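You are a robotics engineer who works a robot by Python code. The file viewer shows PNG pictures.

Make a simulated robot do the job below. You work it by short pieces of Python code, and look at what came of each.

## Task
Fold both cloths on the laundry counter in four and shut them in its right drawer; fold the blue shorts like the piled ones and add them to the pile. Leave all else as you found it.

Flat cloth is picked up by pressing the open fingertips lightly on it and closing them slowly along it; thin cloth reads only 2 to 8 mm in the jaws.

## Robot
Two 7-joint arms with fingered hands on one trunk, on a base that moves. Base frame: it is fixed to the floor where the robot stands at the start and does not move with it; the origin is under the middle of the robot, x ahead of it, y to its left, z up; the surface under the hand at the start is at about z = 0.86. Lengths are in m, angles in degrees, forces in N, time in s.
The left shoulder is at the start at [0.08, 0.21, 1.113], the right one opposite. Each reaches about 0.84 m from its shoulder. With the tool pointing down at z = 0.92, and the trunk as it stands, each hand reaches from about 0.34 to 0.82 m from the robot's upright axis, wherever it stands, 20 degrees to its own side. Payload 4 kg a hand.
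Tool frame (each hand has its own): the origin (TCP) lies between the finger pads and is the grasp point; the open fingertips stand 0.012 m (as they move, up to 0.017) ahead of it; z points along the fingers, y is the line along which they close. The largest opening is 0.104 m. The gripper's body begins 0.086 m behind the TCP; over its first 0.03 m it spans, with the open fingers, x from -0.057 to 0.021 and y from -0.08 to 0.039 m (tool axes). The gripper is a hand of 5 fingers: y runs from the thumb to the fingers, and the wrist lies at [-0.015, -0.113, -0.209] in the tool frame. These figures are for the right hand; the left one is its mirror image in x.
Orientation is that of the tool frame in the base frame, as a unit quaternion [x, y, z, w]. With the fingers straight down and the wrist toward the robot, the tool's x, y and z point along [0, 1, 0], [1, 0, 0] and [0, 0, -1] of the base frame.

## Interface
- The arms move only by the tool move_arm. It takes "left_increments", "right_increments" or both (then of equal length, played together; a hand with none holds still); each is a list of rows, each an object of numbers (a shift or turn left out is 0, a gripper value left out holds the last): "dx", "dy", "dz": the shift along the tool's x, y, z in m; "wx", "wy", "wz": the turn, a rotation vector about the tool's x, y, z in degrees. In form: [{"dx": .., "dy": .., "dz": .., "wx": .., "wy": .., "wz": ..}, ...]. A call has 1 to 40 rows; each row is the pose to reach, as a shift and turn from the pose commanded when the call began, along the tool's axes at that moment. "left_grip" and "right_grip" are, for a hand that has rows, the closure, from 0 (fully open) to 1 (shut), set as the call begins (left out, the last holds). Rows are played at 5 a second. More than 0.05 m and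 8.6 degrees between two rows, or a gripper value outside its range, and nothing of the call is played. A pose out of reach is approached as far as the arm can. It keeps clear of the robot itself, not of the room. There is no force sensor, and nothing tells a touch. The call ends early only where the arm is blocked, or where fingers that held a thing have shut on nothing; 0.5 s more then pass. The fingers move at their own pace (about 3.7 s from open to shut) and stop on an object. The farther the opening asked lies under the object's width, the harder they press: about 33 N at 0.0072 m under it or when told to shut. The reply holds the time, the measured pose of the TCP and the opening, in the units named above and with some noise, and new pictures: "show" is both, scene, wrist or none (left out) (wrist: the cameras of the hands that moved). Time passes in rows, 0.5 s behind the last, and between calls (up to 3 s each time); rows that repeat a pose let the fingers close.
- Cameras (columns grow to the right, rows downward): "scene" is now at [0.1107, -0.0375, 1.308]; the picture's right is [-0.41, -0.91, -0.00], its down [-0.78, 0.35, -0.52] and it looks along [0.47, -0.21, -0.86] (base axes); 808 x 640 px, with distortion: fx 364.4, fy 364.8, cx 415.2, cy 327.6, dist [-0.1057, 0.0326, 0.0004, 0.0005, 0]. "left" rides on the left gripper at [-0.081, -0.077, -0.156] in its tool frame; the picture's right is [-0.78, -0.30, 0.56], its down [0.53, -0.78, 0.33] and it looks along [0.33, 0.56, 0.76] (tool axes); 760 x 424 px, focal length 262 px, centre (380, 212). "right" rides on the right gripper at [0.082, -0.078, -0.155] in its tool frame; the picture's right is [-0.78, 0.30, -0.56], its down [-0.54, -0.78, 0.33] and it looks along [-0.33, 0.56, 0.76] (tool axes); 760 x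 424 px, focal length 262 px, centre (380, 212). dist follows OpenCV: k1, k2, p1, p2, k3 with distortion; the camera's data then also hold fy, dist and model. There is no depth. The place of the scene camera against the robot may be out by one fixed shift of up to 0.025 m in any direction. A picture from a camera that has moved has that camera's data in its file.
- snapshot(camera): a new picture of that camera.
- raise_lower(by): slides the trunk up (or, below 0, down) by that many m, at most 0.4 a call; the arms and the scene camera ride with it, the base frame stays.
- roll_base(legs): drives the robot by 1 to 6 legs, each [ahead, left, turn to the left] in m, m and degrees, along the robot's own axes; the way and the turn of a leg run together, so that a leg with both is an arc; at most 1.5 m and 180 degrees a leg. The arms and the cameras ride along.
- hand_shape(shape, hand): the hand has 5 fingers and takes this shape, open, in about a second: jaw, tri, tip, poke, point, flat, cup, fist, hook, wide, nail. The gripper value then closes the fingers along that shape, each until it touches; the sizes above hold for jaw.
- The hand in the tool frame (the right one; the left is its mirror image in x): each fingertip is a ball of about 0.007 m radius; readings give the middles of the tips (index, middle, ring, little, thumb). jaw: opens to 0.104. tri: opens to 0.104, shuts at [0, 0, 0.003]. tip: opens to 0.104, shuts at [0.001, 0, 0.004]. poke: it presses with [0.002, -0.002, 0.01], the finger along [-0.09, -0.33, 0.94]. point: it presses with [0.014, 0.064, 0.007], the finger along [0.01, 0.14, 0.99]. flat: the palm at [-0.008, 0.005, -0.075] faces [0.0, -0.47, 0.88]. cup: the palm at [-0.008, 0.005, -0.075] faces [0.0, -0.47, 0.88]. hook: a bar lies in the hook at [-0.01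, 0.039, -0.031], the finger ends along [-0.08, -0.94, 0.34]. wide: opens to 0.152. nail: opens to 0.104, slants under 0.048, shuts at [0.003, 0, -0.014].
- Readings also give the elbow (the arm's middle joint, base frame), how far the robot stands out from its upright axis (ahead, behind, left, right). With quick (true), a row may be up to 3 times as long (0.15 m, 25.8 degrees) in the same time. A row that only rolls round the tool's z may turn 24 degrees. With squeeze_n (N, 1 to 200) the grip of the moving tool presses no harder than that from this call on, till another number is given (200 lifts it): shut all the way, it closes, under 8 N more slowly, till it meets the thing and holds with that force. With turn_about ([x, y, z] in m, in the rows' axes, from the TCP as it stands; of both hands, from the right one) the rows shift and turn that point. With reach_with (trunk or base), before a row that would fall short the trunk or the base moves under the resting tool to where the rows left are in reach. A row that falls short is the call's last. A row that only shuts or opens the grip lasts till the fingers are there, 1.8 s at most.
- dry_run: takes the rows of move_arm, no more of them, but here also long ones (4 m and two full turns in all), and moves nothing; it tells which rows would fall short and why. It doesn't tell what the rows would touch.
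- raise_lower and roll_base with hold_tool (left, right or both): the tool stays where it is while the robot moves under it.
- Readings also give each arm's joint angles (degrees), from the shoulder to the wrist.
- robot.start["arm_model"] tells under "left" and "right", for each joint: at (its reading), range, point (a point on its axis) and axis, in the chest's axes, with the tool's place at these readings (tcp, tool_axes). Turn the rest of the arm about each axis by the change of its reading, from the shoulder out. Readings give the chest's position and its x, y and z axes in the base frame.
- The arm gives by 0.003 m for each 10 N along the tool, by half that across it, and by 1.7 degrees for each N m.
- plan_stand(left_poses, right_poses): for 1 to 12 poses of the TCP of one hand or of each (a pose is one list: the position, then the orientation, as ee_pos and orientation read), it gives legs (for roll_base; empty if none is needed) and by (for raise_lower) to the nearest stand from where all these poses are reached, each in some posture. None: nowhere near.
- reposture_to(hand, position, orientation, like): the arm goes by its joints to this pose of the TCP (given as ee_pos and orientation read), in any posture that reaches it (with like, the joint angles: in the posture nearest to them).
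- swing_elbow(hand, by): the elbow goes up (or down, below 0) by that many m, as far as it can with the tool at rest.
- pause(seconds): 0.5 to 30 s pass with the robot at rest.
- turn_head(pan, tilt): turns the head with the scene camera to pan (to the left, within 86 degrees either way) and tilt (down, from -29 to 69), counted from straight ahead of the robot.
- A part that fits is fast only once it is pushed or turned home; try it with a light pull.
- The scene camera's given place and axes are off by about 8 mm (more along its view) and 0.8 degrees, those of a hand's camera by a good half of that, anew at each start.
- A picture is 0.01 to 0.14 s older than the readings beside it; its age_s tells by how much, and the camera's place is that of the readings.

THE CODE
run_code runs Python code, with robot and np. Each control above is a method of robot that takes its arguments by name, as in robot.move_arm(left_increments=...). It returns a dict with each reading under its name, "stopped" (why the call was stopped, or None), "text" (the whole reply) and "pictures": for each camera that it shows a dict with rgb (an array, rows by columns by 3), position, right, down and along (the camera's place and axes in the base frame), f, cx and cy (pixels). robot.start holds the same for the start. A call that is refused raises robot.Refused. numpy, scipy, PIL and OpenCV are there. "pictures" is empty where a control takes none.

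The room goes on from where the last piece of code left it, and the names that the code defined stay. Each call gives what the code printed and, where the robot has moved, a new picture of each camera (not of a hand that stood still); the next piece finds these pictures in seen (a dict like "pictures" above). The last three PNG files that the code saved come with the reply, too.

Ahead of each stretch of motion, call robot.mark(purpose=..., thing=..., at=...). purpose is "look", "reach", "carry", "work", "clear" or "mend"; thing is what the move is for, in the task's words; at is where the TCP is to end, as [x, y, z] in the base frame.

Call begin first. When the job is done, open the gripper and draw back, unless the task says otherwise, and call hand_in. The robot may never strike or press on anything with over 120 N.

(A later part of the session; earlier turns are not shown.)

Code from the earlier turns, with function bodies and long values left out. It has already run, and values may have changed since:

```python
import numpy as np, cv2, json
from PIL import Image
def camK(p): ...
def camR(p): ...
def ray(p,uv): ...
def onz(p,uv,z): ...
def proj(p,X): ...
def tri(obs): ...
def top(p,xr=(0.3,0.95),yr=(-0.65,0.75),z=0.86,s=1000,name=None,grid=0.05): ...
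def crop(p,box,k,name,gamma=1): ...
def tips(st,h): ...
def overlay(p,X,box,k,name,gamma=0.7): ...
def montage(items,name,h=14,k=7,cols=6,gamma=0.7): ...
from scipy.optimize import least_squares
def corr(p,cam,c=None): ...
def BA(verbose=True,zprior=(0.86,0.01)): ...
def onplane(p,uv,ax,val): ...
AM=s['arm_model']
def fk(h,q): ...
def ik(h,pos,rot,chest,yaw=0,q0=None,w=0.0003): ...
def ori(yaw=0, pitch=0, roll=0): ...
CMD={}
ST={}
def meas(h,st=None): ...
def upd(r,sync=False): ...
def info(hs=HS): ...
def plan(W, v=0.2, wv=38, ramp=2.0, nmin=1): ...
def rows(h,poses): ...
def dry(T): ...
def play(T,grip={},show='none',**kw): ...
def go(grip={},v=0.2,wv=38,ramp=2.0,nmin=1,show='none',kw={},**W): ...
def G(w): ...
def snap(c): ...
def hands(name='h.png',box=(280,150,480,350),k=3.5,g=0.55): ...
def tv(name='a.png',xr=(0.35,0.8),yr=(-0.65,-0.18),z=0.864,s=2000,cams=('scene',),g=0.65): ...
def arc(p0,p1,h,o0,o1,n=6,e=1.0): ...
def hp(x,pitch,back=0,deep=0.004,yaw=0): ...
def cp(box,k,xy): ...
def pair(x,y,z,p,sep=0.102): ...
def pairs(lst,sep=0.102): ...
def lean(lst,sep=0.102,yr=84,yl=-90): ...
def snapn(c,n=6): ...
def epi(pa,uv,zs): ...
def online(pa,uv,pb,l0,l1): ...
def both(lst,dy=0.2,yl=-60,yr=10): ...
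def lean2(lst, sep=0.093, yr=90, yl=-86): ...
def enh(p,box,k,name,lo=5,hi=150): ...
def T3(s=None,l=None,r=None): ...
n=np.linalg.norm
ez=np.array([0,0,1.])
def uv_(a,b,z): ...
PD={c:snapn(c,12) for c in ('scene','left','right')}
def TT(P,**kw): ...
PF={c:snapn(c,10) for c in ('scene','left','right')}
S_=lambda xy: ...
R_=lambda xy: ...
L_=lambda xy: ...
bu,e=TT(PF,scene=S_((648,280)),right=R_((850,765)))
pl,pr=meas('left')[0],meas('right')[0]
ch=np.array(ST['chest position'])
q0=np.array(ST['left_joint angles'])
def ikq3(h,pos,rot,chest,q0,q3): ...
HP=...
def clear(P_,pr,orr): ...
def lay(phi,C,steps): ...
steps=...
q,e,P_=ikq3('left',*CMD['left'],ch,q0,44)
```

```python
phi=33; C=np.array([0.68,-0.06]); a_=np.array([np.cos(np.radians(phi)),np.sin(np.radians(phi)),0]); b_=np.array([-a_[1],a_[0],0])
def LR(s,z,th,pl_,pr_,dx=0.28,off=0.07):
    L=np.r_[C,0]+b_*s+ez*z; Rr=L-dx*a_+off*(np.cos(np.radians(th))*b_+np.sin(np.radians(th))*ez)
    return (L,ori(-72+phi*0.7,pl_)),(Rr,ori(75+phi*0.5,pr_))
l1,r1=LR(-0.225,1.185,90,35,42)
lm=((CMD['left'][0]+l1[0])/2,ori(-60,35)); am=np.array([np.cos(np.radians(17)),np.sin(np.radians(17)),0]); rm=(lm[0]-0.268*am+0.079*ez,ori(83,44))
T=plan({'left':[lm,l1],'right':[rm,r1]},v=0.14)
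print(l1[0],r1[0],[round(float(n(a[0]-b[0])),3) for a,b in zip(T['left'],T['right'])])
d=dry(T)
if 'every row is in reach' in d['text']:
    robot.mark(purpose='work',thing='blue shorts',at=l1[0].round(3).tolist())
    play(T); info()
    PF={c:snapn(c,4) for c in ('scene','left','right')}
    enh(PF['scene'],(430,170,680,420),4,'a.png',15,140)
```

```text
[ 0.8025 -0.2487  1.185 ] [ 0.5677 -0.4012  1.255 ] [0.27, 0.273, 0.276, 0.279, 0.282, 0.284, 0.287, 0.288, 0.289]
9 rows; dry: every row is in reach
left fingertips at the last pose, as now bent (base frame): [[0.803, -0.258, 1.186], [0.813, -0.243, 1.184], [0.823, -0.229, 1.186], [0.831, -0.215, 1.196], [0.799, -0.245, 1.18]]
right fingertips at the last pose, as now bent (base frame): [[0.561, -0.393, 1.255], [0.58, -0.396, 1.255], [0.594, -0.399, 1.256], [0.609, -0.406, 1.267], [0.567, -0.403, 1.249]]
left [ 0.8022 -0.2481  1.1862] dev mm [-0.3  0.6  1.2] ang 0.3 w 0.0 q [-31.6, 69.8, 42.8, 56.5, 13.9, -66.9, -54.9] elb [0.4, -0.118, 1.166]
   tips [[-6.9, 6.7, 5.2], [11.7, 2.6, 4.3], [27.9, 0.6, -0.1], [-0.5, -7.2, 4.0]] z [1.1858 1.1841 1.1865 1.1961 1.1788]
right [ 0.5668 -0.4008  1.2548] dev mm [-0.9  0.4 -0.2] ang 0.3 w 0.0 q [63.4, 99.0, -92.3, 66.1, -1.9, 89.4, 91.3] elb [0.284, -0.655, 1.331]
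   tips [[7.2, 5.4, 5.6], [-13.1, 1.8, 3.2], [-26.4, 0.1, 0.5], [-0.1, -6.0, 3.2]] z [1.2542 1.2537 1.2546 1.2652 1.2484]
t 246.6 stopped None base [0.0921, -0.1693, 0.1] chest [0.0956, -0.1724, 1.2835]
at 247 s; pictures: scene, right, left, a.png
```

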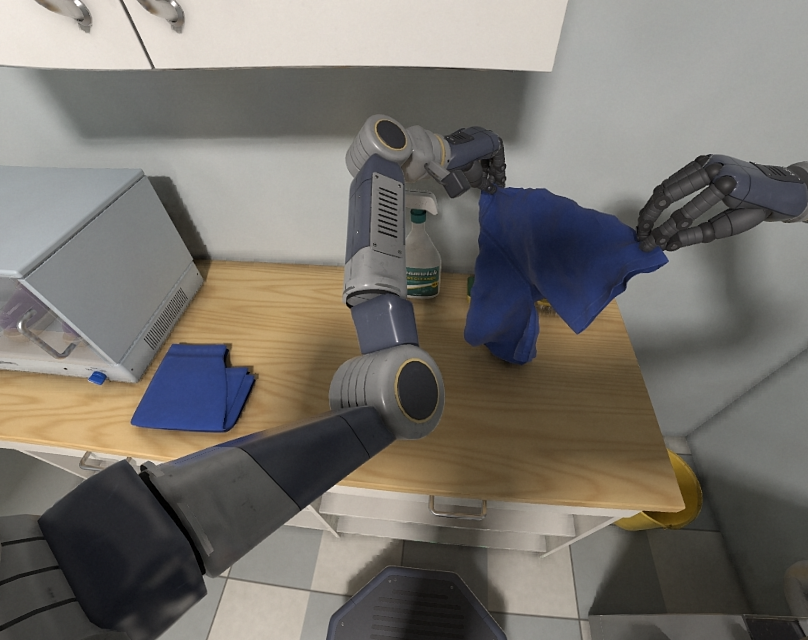

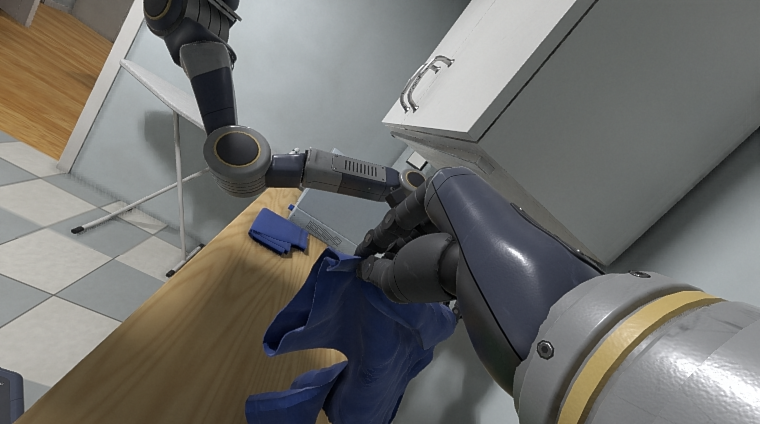

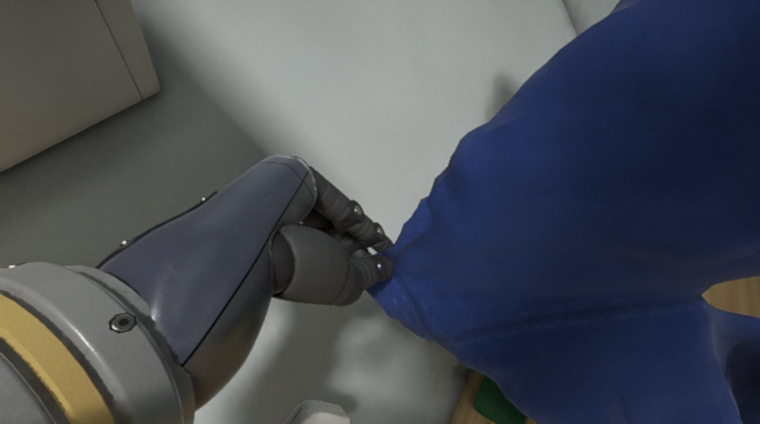

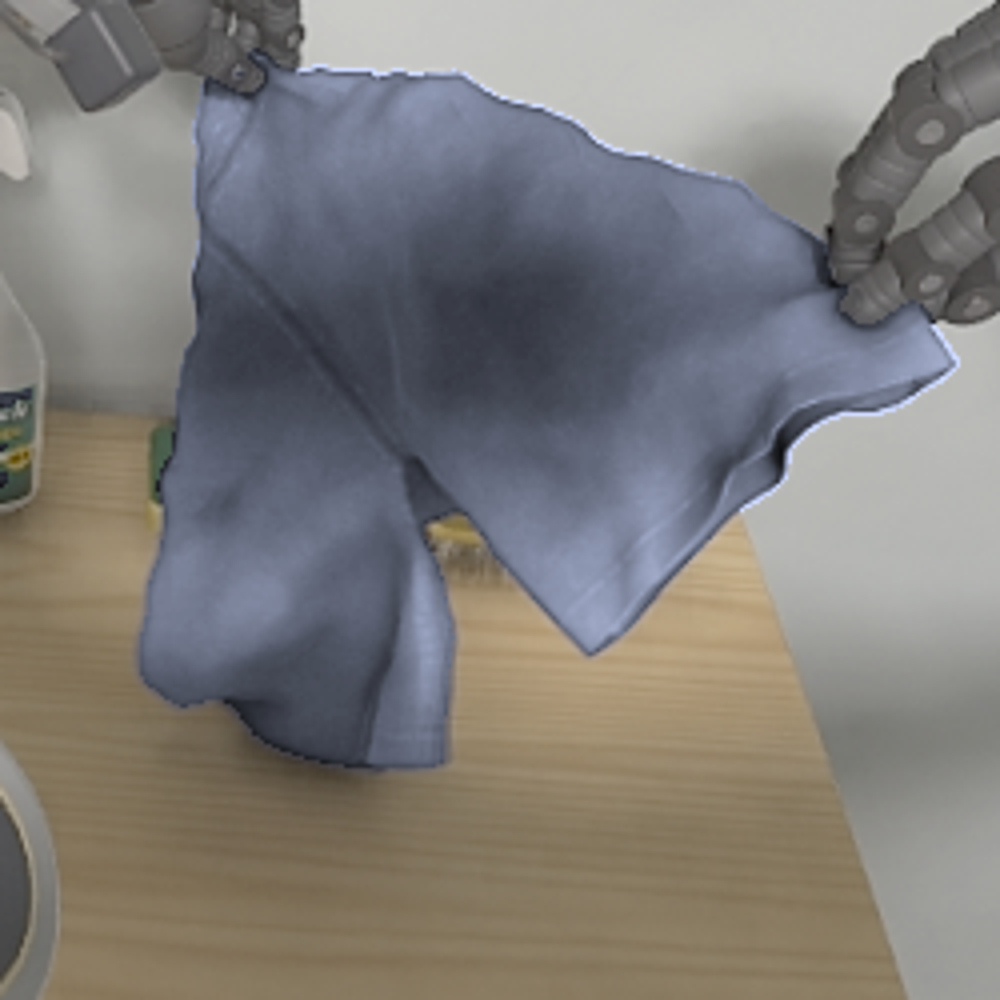

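```python
PF={c:snapn(c,10) for c in ('scene','left','right')}
enh(PF['scene'],(455,255,575,375),8,'a.png',15,140)
enh(PF['right'],(230,240,480,424),4.5,'b.png',5,110)
Image.fromarray((255*(PF['left']['rgb']/255.)**0.5).astype(np.uint8)).resize((1140,636)).save('c.png')
```

```text
at 248 s; pictures: a.png, b.png, c.png
```

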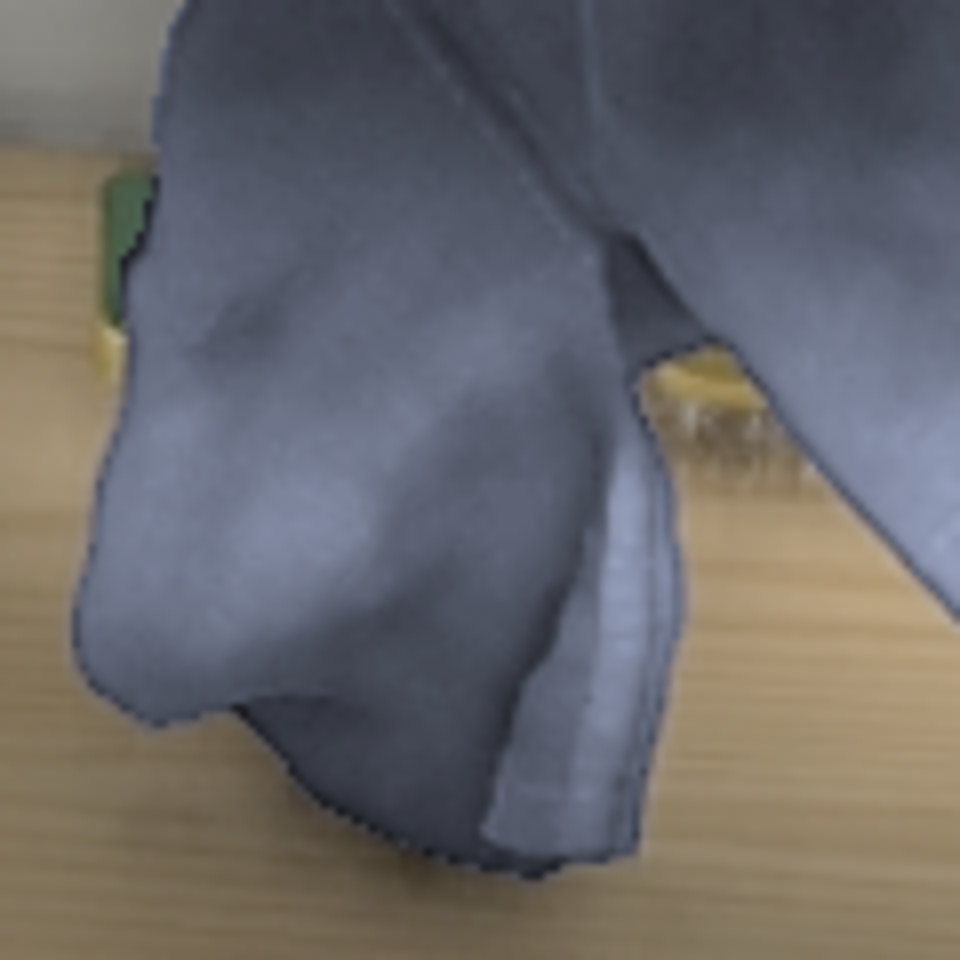

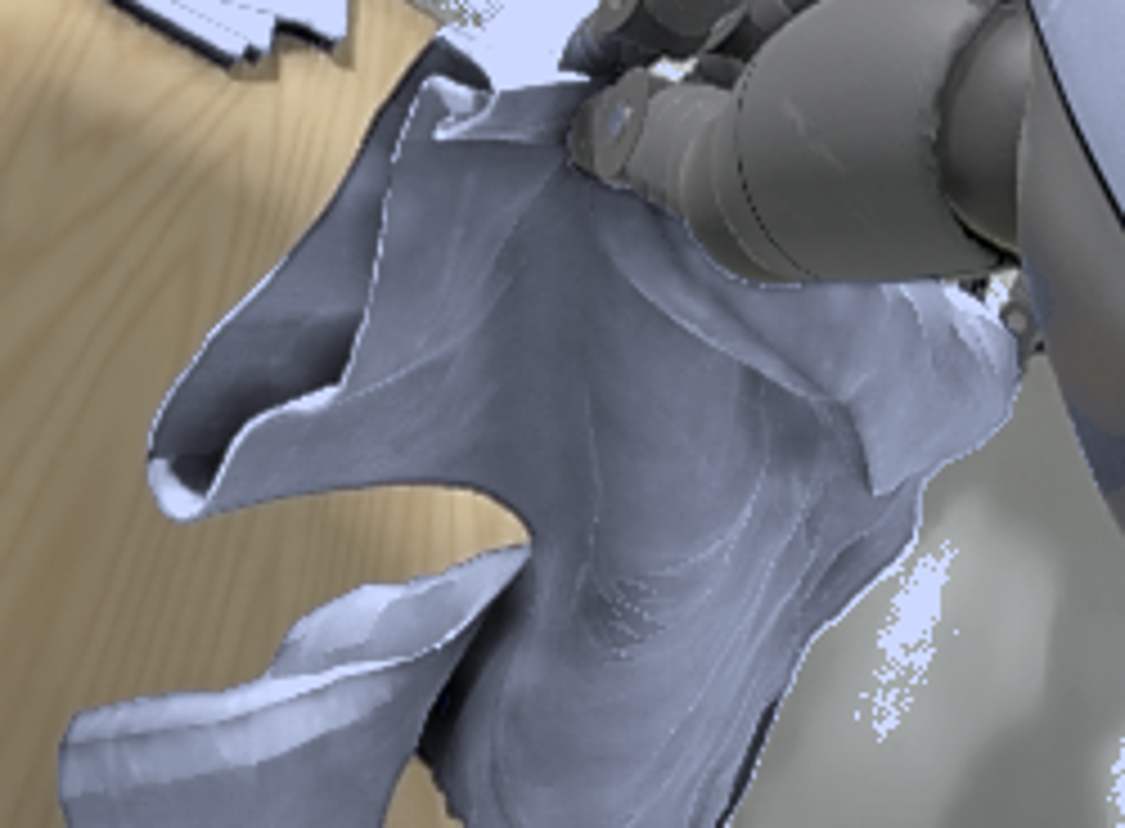

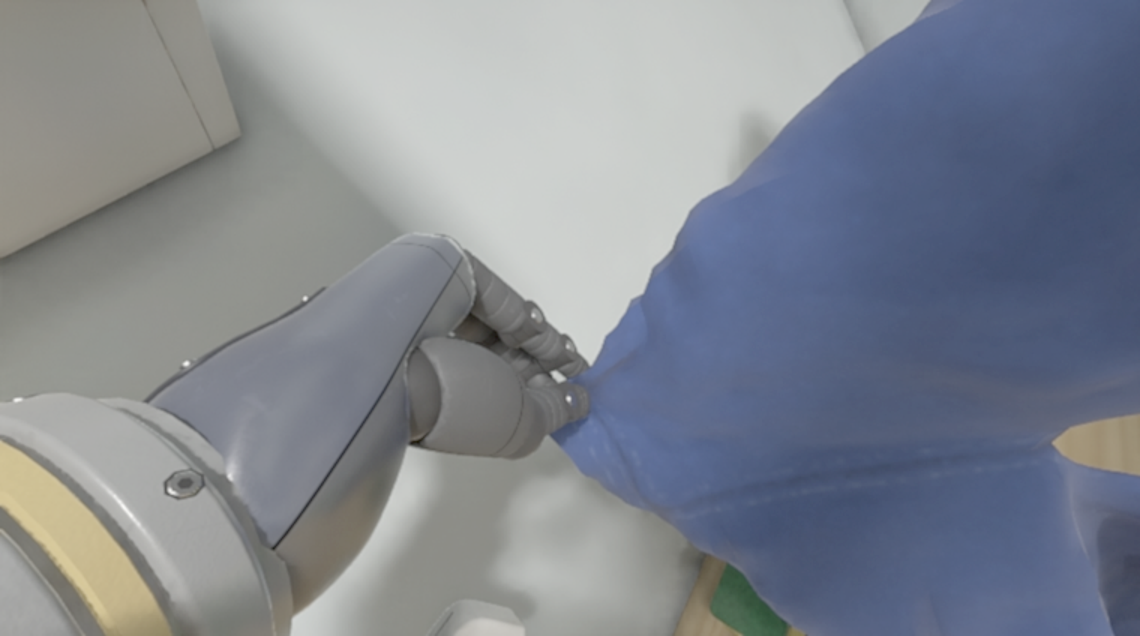

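```python
S_=lambda xy:((455,255),8,xy); R_=lambda xy:((230,240),4.5,xy); L_=lambda xy:((0,0),1.5,xy)
def ab(X): d=np.array(X)-np.r_[C,0]; return np.round([d@a_,d@b_,X[2]],3)
for nm,kw in {'inner2':dict(scene=S_((630,850)),right=R_((65,740))),'inner2b':dict(scene=S_((560,858)),right=R_((75,715))),'crotch front':dict(scene=S_((610,235)),left=L_((1053,443))),'crotch back':dict(scene=S_((630,372)),right=R_((530,548))),
  'inner3':dict(scene=((430,170),4,(592,655)),right=R_((150,460))),'hip':dict(scene=S_((90,660)),right=R_((320,610))),'bandmid':dict(scene=((430,170),4,(200,235)),left=L_((675,518)))}.items():
    X,e=TT(PF,**kw); print(nm,X,e,ab(X))
print(ab(CMD['left'][0]),ab(CMD['right'][0]))
for z in (0.87,0.9,0.95): print(z,[ab(onz(PF['scene'],cp((455,255),8,xy),z)) for xy in [(530,875),(240,708),(155,725),(125,270)]])
```

```text
inner2 [ 0.59  -0.334  0.988] [1.9 1.9] [-0.225 -0.181  0.988]
inner2b [ 0.593 -0.321  0.98 ] [2. 2.] [-0.215 -0.172  0.98 ]
crotch front [ 0.672 -0.317  1.085] [0.3 0.3] [-0.147 -0.211  1.085]
crotch back [ 0.658 -0.319  1.08 ] [14.8 14.8] [-0.16  -0.205  1.08 ]
inner3 [ 0.552 -0.361  1.11 ] [1.1 1.1] [-0.271 -0.183  1.11 ]
hip [ 0.68  -0.224  0.934] [5.4 5.4] [-0.089 -0.138  0.934]
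bandmid [ 0.778 -0.233  1.115] [1.3 1.3] [-0.012 -0.198  1.115]
[-0.    -0.225  1.185] [-0.28  -0.225  1.255]
0.87 [array([-0.17 , -0.231,  0.87 ]), array([-0.09 , -0.195,  0.87 ]), array([-0.083, -0.172,  0.87 ]), array([ 0.067, -0.262,  0.87 ])]
0.9 [array([-0.183, -0.212,  0.9  ]), array([-0.106, -0.178,  0.9  ]), array([-0.101, -0.156,  0.9  ]), array([ 0.042, -0.242,  0.9  ])]
0.95 [array([-0.205, -0.18 ,  0.95 ]), array([-0.135, -0.15 ,  0.95 ]), array([-0.129, -0.129,  0.95 ]), array([ 0.002, -0.208,  0.95 ])]
at 248 s; pictures: none, as the robot has not moved
```

```python
phi=30; a_=np.array([np.cos(np.radians(phi)),np.sin(np.radians(phi)),0]); b_=np.array([-a_[1],a_[0],0])
def azv(d): return np.array([np.cos(np.radians(d)),np.sin(np.radians(d)),0])
Lh=np.array([0.685,-0.39,1.255]); Rh=Lh-0.283*azv(7)-0.058*ez
Lm=np.array([0.75,-0.32,1.235]); Rm=Lm-0.2885*azv(20)+0.0*ez
T=plan({'left':[(Lm,ori(-58,43)),(Lh,ori(-66,48))],'right':[(Rm,ori(89,40)),(Rh,ori(86,38))]},v=0.15)
print(Lh,Rh,[round(float(n(a[0]-b[0])),3) for a,b in zip(T['left'],T['right'])])
d=dry(T)
q=np.array(ST['left_joint angles'])
for p,o_ in T['left'][::2]+T['left'][-1:]:
    q,e,P_=ikq3('left',p,o_,ch,q,44); print(q.round(),round(e,4),P_[3].round(2),P_[5].round(3),(p+o_.apply([0.01,0.05,-0.07])).round(3))
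```

```text
[ 0.685 -0.39   1.255] [ 0.4041 -0.4245  1.197 ] [0.288, 0.288, 0.288, 0.288, 0.289, 0.289, 0.289, 0.289, 0.289]
9 rows; dry: every row is in reach
left fingertips at the last pose, as now bent (base frame): [[0.682, -0.399, 1.258], [0.696, -0.388, 1.255], [0.71, -0.377, 1.256], [0.72, -0.364, 1.265], [0.684, -0.387, 1.249]]
right fingertips at the last pose, as now bent (base frame): [[0.397, -0.416, 1.197], [0.417, -0.421, 1.196], [0.43, -0.426, 1.198], [0.445, -0.433, 1.209], [0.403, -0.427, 1.192]]
[-32.  71.  44.  55.  14. -67. -56.] 0.0 [ 0.4  -0.12  1.17] [ 0.672 -0.081  1.294] [ 0.807 -0.247  1.275]
[-36.  71.  44.  58.  17. -68. -57.] 0.0 [ 0.39 -0.14  1.17] [ 0.658 -0.1    1.307] [ 0.78  -0.277  1.303]
[-40.  70.  44.  61.  21. -69. -58.] 0.0 [ 0.38 -0.15  1.17] [ 0.639 -0.127  1.312] [ 0.745 -0.313  1.324]
[-46.  69.  44.  64.  24. -69. -58.] 0.0 [ 0.36 -0.17  1.16] [ 0.617 -0.157  1.313] [ 0.707 -0.351  1.336]
[-48.  68.  44.  66.  25. -69. -58.] 0.0 [ 0.34 -0.17  1.16] [ 0.605 -0.172  1.311] [ 0.687 -0.369  1.339]
[-48.  68.  44.  66.  25. -69. -58.] 0.0 [ 0.34 -0.17  1.16] [ 0.605 -0.172  1.311] [ 0.687 -0.369  1.339]
at 248 s; pictures: scene
```

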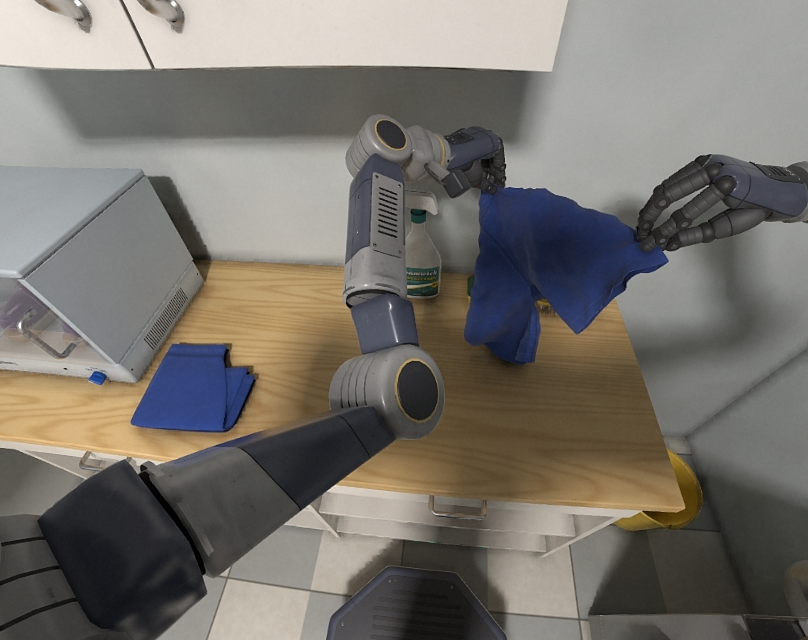

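```python
p2=dict(PD['right']); p2['position']=np.array(PD['right']['position'])+np.array([0.5945-0.5104,-0.2158+0.1297,-0.0007])
print('bar',tri([(PD['right'],(664,172)),(p2,(576,101))]))
print('bar top',tri([(PD['right'],(671,152)),(p2,(585,70))]))
print('back corner',tri([(PD['right'],(640,237)),(p2,(592,196)),(PF['right'],(608,265))]))
print('door corner',tri([(PF['scene'],(553,70)),(PF['right'],(466,134))]))
```

```text
bar (array([ 0.6992, -0.2297,  1.39  ]), [0.002626447102712381, 0.002626447102712178])
bar top (array([ 0.678 , -0.2253,  1.4028]), [0.00038541075528086203, 0.00038541075528059434])
back corner (array([ 0.944 , -0.2615,  1.404 ]), [0.0011008039546257194, 0.0014807034804146563, 0.0004305808707370328])
door corner (array([ 0.619 , -0.2585,  1.4005]), [0.0017979713398435656, 0.001797971339843473])
at 248 s; pictures: none, as the robot has not moved
```

```python
robot.mark(purpose='work',thing='blue shorts',at=Lh.tolist())
play(T); info()
PF={c:snapn(c,4) for c in ('scene','left','right')}
enh(PF['scene'],(470,170,720,450),3.6,'a.png',15,140)
```

```text
left [ 0.6853 -0.3894  1.2557] dev mm [0.3 0.6 0.7] ang 0.1 w 0.0 q [-48.0, 68.0, 43.2, 67.2, 25.9, -69.5, -57.2] elb [0.344, -0.173, 1.157]
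   tips [[-6.9, 6.7, 5.2], [11.7, 2.6, 4.3], [27.9, 0.6, -0.1], [-1.6, -7.3, 3.3]] z [1.2572 1.2548 1.2562 1.2641 1.2481]
right [ 0.404  -0.4238  1.197 ] dev mm [-0.1  0.7  0. ] ang 0.3 w 0.0 q [98.9, 98.6, -94.6, 102.0, -7.3, 82.5, 85.6] elb [0.104, -0.67, 1.33]
   tips [[7.2, 5.4, 5.6], [-13.1, 1.8, 3.2], [-26.4, 0.1, 0.5], [-0.1, -6.0, 3.2]] z [1.1959 1.1955 1.1966 1.2075 1.1908]
t 250.9 stopped None base [0.0921, -0.1693, 0.1] chest [0.0947, -0.1728, 1.2834]
at 252 s; pictures: scene, right, left, a.png
```

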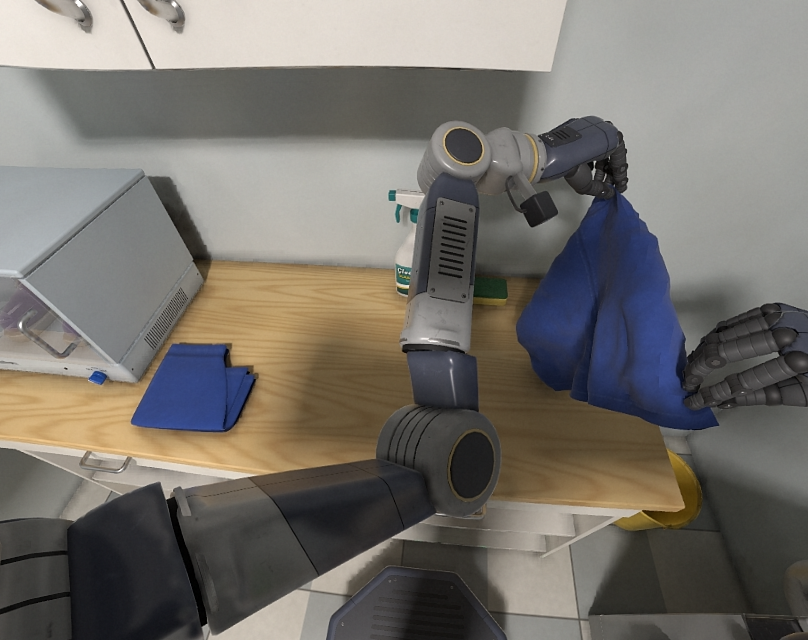

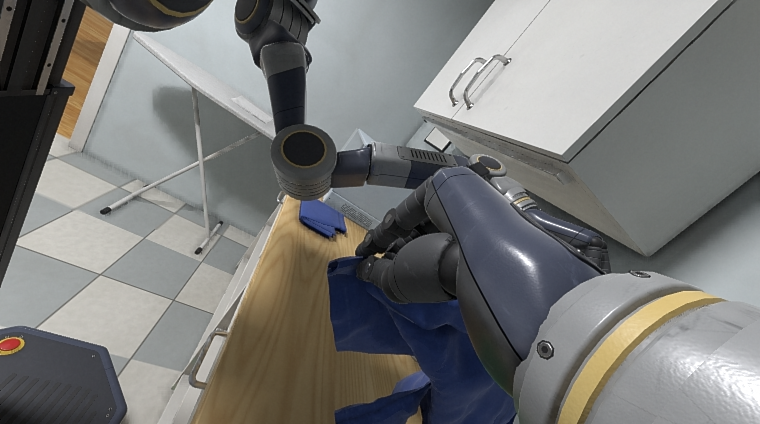

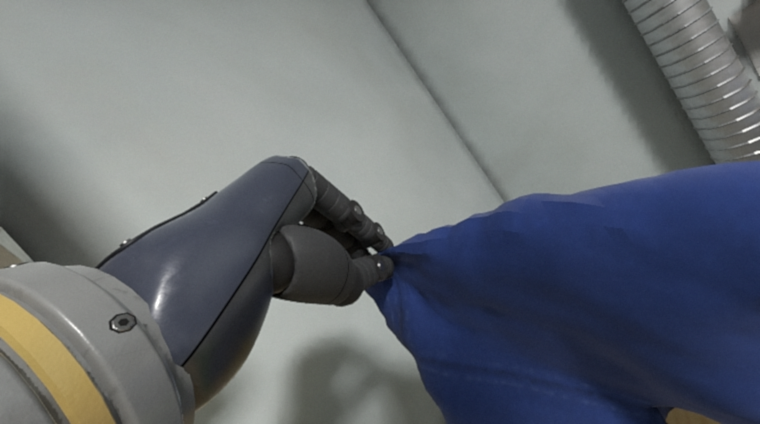

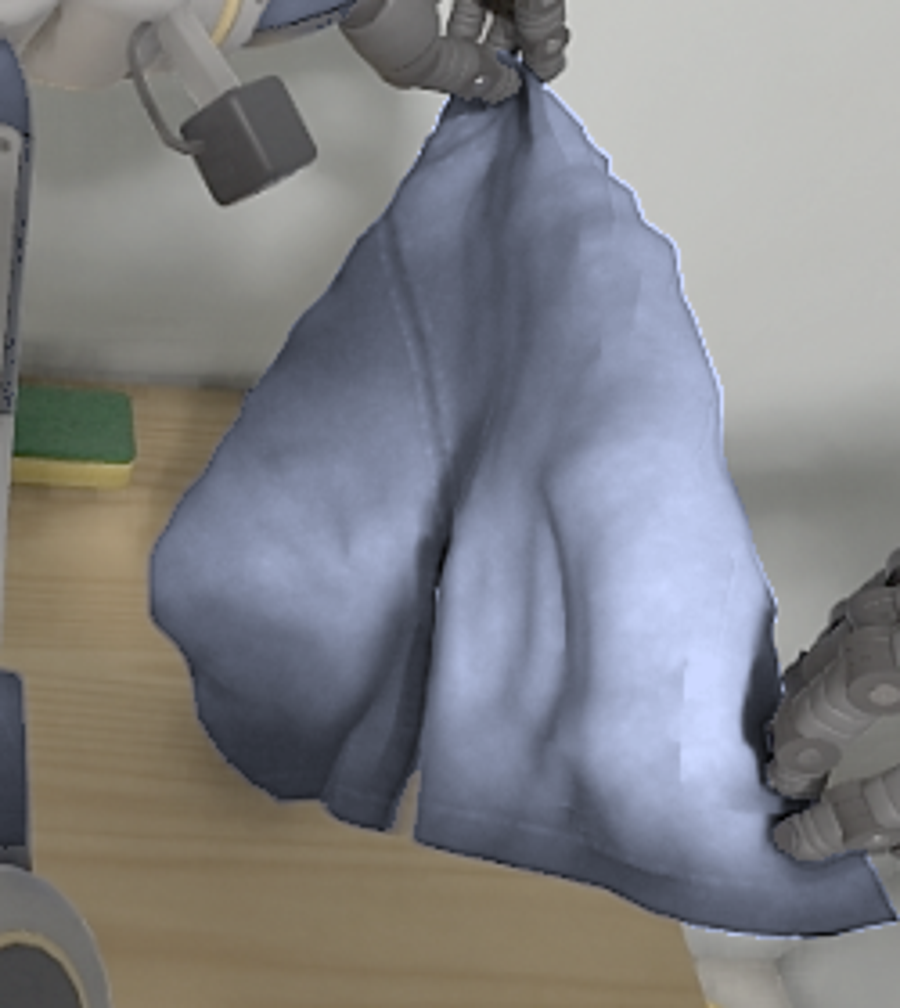

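```python
PF={c:snapn(c,10) for c in ('scene','left','right')}
enh(PF['scene'],(500,270,620,415),7,'a.png',10,130)
enh(PF['right'],(315,240,535,424),5,'b.png',5,100)
S_=lambda xy:((470,170),3.6,xy)
print('inner2',TT(PF,scene=S_((388,828)),right=((0,0),1,(336,413))))
print('inner3',TT(PF,scene=S_((417,840)),right=((0,0),1,(336,350))))
print('crotch',TT(PF,scene=S_((440,560)),left=((0,0),1,(667,410))))
for z in (0.87,0.9,0.95,1.0,1.05): print(z,[onz(PF['scene'],cp((470,170),3.6,xy),z).round(3) for xy in [(280,798),(200,720),(150,590),(245,400)]])
```

```text
inner2 (array([ 0.521, -0.399,  0.984]), array([1.6, 1.6]))
inner3 (array([ 0.474, -0.377,  1.054]), array([0.2, 0.2]))
crotch (array([ 0.587, -0.404,  1.093]), array([7.7, 7.7]))
0.87 [array([ 0.6  , -0.394,  0.87 ]), array([ 0.649, -0.354,  0.87 ]), array([ 0.743, -0.333,  0.87 ]), array([ 0.922, -0.416,  0.87 ])]
0.9 [array([ 0.582, -0.383,  0.9  ]), array([ 0.628, -0.345,  0.9  ]), array([ 0.717, -0.325,  0.9  ]), array([ 0.888, -0.404,  0.9  ])]
0.95 [array([ 0.552, -0.364,  0.95 ]), array([ 0.594, -0.33 ,  0.95 ]), array([ 0.676, -0.312,  0.95 ]), array([ 0.832, -0.384,  0.95 ])]
1.0 [array([ 0.521, -0.346,  1.   ]), array([ 0.559, -0.315,  1.   ]), array([ 0.634, -0.298,  1.   ]), array([ 0.776, -0.364,  1.   ])]
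1.05 [array([ 0.491, -0.328,  1.05 ]), array([ 0.525, -0.3  ,  1.05 ]), array([ 0.592, -0.285,  1.05 ]), array([ 0.72 , -0.344,  1.05 ])]
at 256 s; pictures: a.png, b.png
```

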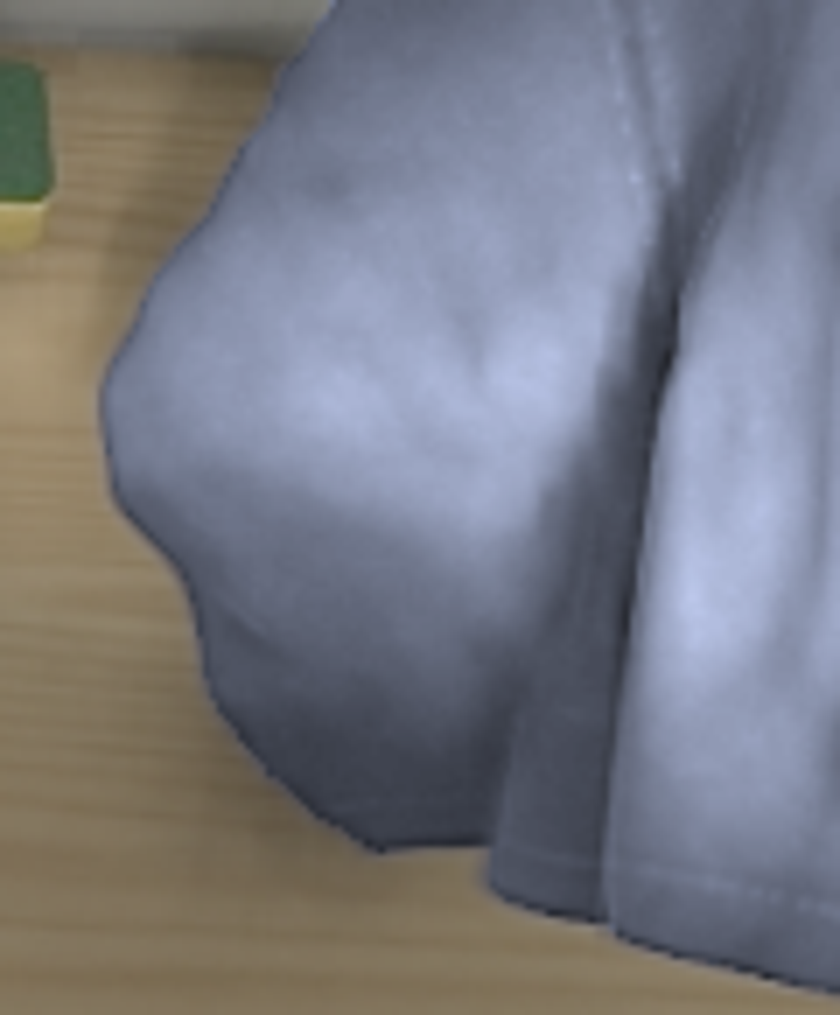

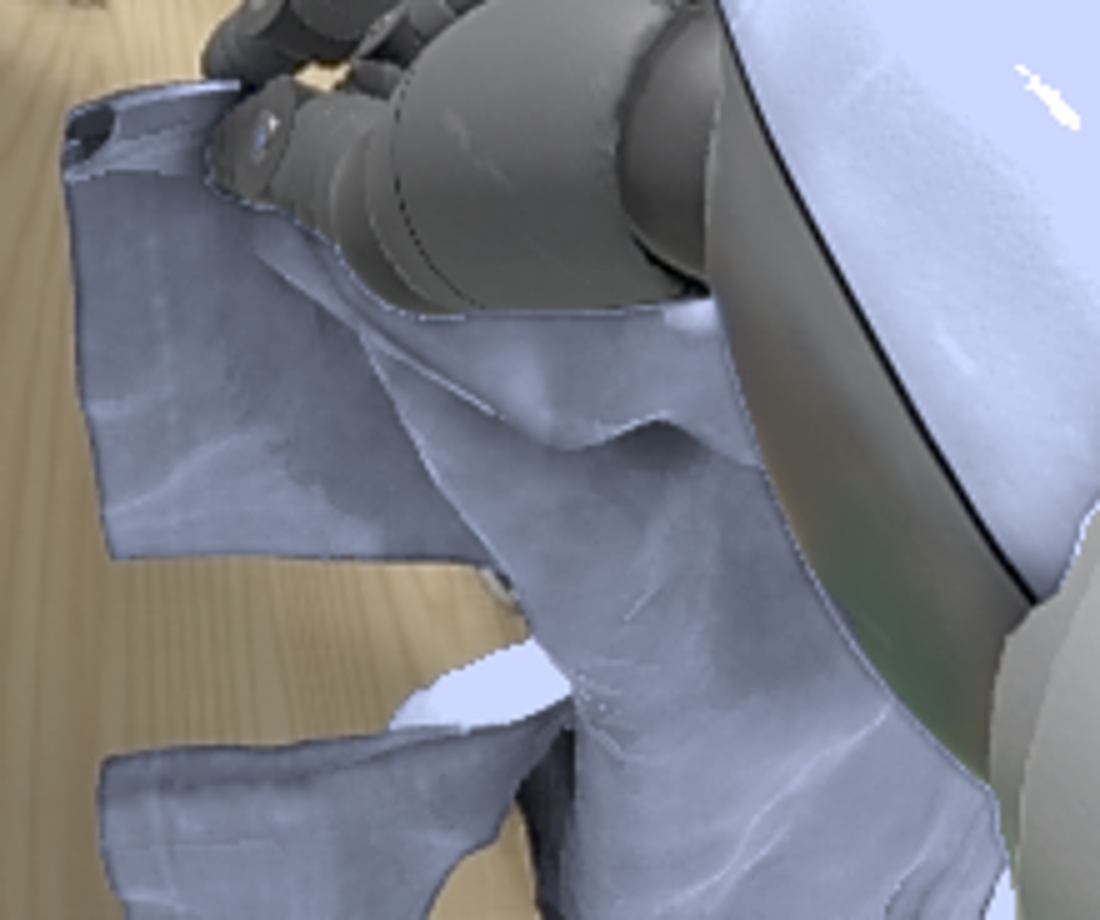

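```python
Lw=np.array([(0.695,-0.35,1.228),(0.712,-0.25,1.17),(0.715,-0.145,1.07),(0.70,-0.065,0.975),(0.68,-0.03,0.925)])
Dw=np.array([(-0.281,-0.036,-0.056),(-0.279,-0.05,-0.052),(-0.275,-0.08,-0.03),(-0.265,-0.108,0.03),(-0.26,-0.108,0.064)])
oLs=[ori(-66,45),ori(-63,38),ori(-58,32),ori(-52,28),ori(-48,26)]; oRs=[ori(87,36),ori(89,30),ori(92,24),ori(95,20),ori(97,18)]
T=plan({'left':list(zip(Lw,oLs)),'right':list(zip(Lw+Dw,oRs))},v=0.14)
q=np.array(ST['left_joint angles']); res=[]
for (p,o_),(pr,orr) in zip(T['left'],T['right']):
    q,e,P_=ikq3('left',p,o_,ch,q,44); res.append((int(clear(P_,pr,orr)*1000),round(float(n(p-pr)),3)))
print(res); d=dry(T)
```

```text
[(173, 0.289), (163, 0.289), (151, 0.289), (139, 0.289), (127, 0.289), (117, 0.289), (107, 0.288), (99, 0.288), (93, 0.287), (89, 0.287), (85, 0.287), (82, 0.288), (81, 0.288), (82, 0.288), (83, 0.288), (84, 0.288), (83, 0.288), (81, 0.288), (79, 0.289), (79, 0.289)]
20 rows; dry: every row is in reach
left fingertips at the last pose, as now bent (base frame): [[0.68, -0.04, 0.924], [0.69, -0.025, 0.923], [0.701, -0.01, 0.926], [0.709, 0.003, 0.937], [0.676, -0.026, 0.92]]
right fingertips at the last pose, as now bent (base frame): [[0.412, -0.132, 0.986], [0.432, -0.133, 0.987], [0.446, -0.134, 0.989], [0.461, -0.135, 1.002], [0.42, -0.142, 0.984]]
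at 256 s; pictures: scene
```

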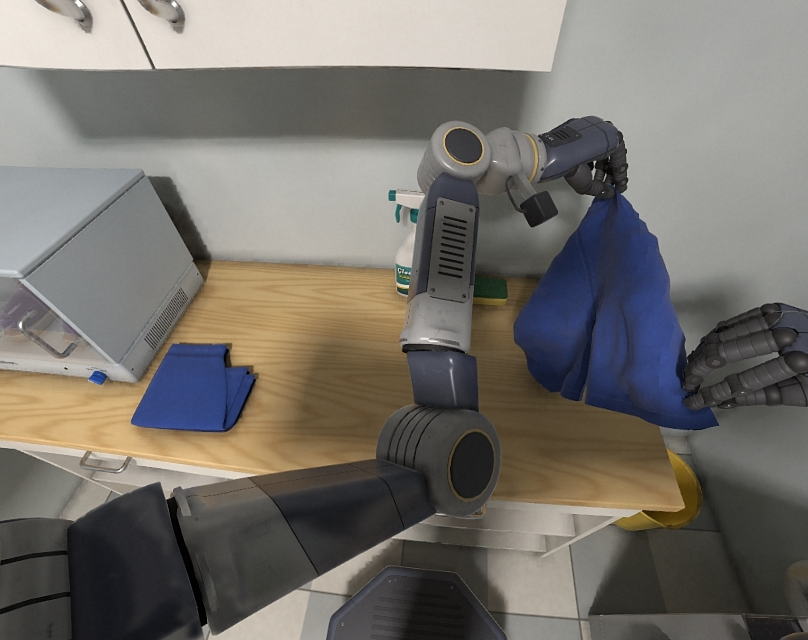

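```python
robot.mark(purpose='work',thing='blue shorts',at=Lw[-1].tolist())
T=plan({'left':list(zip(Lw[:3],oLs[:3])),'right':list(zip((Lw+Dw)[:3],oRs[:3]))},v=0.14)
play(T); info()
PF={c:snapn(c,4) for c in ('scene','left','right')}
enh(PF['scene'],(380,250,660,490),4,'a.png',10,130)
```

```text
left [ 0.7147 -0.1435  1.0705] dev mm [-0.3  1.5  0.5] ang 0.3 w 0.0 q [-28.5, 50.4, 50.8, 75.1, 28.5, -88.3, -70.2] elb [0.361, -0.081, 1.082]
   tips [[-6.9, 6.7, 5.2], [11.7, 2.6, 4.3], [27.9, 0.6, -0.1], [-1.0, -6.9, 3.4]] z [1.0696 1.0682 1.0709 1.0809 1.064 ]
right [ 0.4389 -0.2244  1.0398] dev mm [-1.1  0.6 -0.2] ang 0.4 w 0.0 q [58.5, 92.0, -114.3, 111.4, -24.9, 34.9, 90.1] elb [0.31, -0.646, 1.302]
   tips [[7.2, 5.4, 5.6], [-13.1, 1.8, 3.2], [-26.4, 0.1, 0.5], [-0.1, -6.0, 3.2]] z [1.0369 1.0376 1.0393 1.0513 1.0344]
t 258.8 stopped None base [0.0921, -0.1693, 0.1] chest [0.0951, -0.1714, 1.2831]
at 259 s; pictures: scene, right, left, a.png
```

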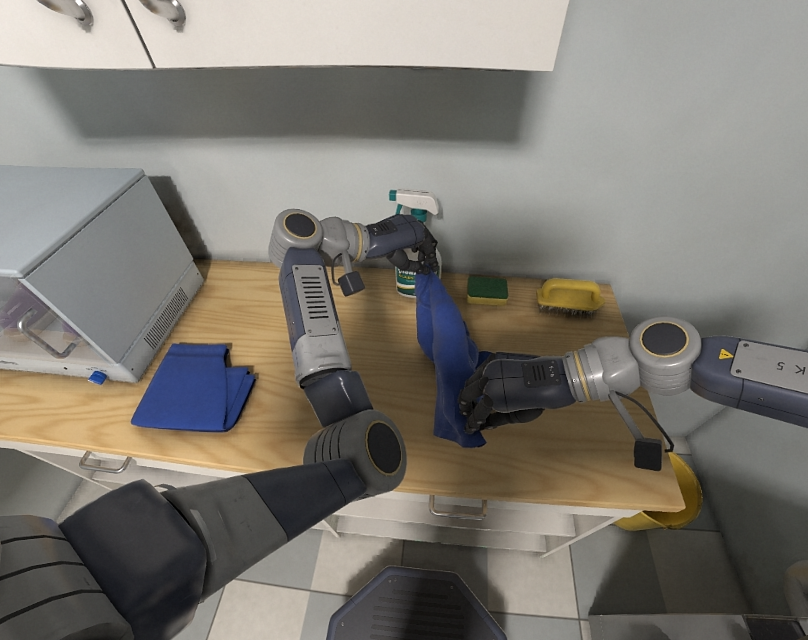

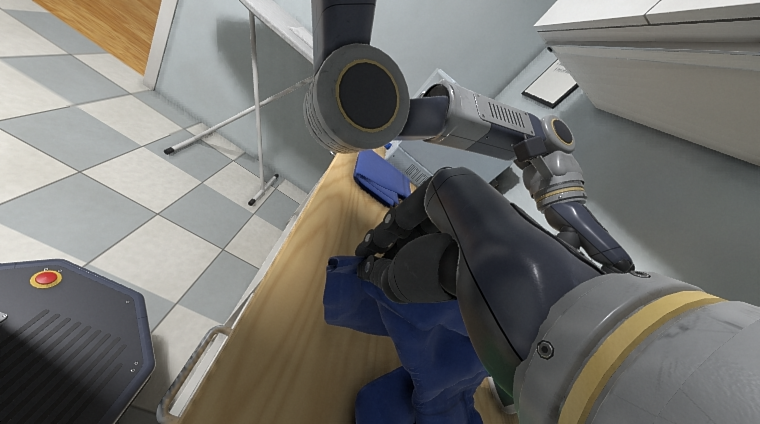

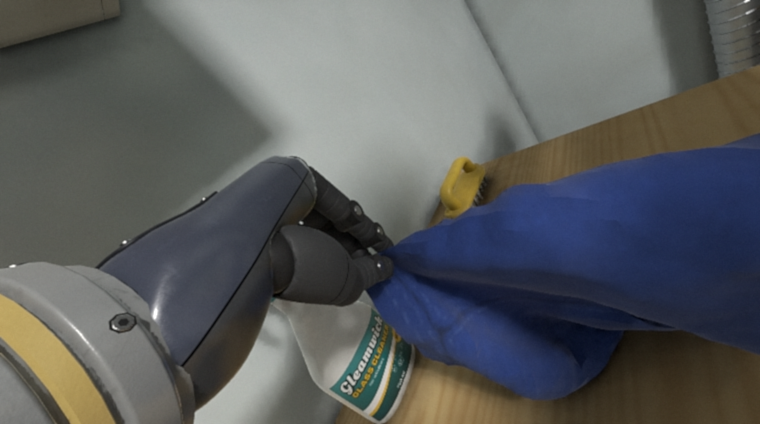

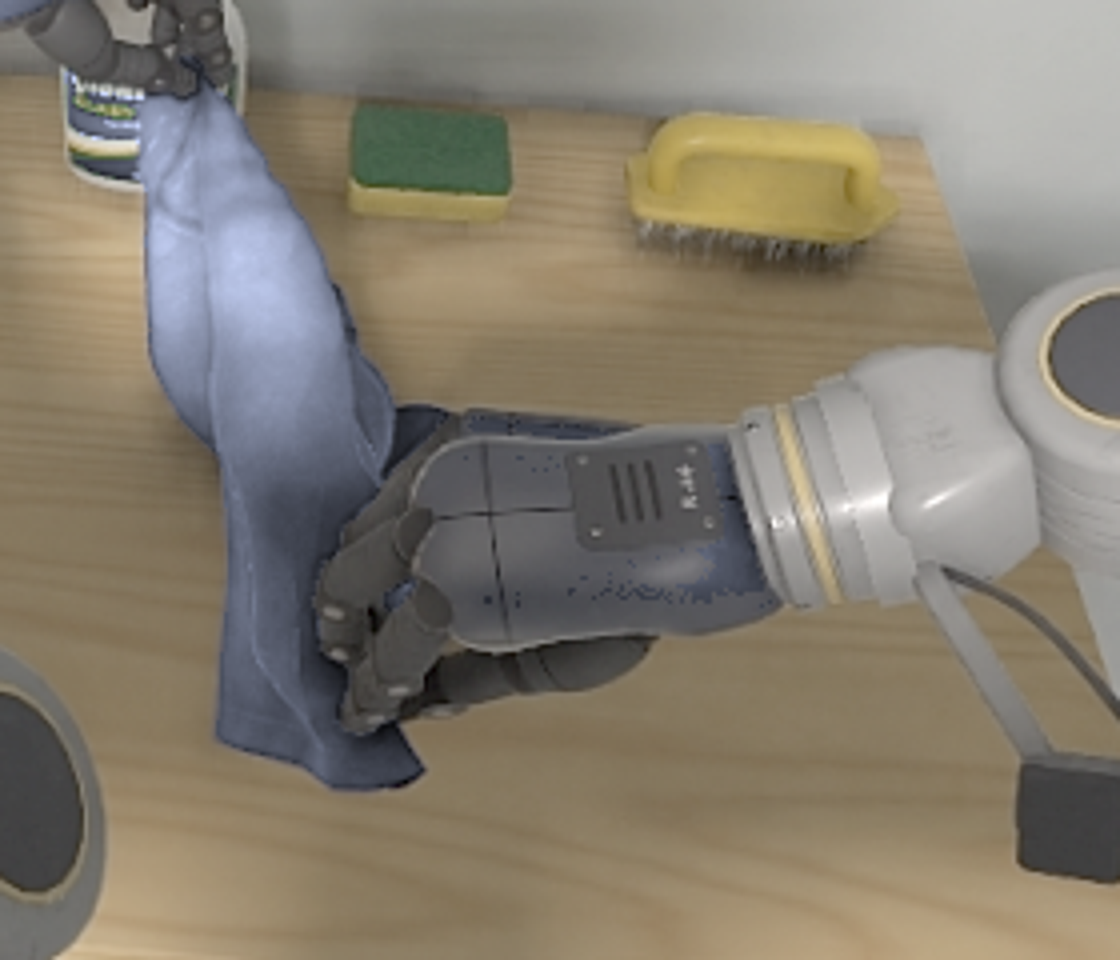

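```python
PF={c:snapn(c,8) for c in ('scene','left','right')}
enh(PF['right'],(310,245,510,424),5.5,'a.png',5,110)
enh(PF['left'],(350,140,760,424),2.8,'b.png',10,120)
for uv in [(357,392),(357,420),(403,366),(415,420),(478,420),(326,322)]: print(uv,onz(PF['right'],uv,0.868).round(3),onz(PF['right'],uv,0.9).round(3))
```

```text
(357, 392) [ 0.555 -0.227  0.868] [ 0.534 -0.243  0.9  ]
(357, 420) [ 0.56  -0.253  0.868] [ 0.539 -0.265  0.9  ]
(403, 366) [ 0.627 -0.172  0.868] [ 0.598 -0.193  0.9  ]
(415, 420) [ 0.648 -0.23   0.868] [ 0.616 -0.245  0.9  ]
(478, 420) [ 0.781 -0.195  0.868] [ 0.735 -0.214  0.9  ]
(326, 322) [ 0.494 -0.166  0.868] [ 0.48  -0.188  0.9  ]
at 259 s; pictures: a.png, b.png
```

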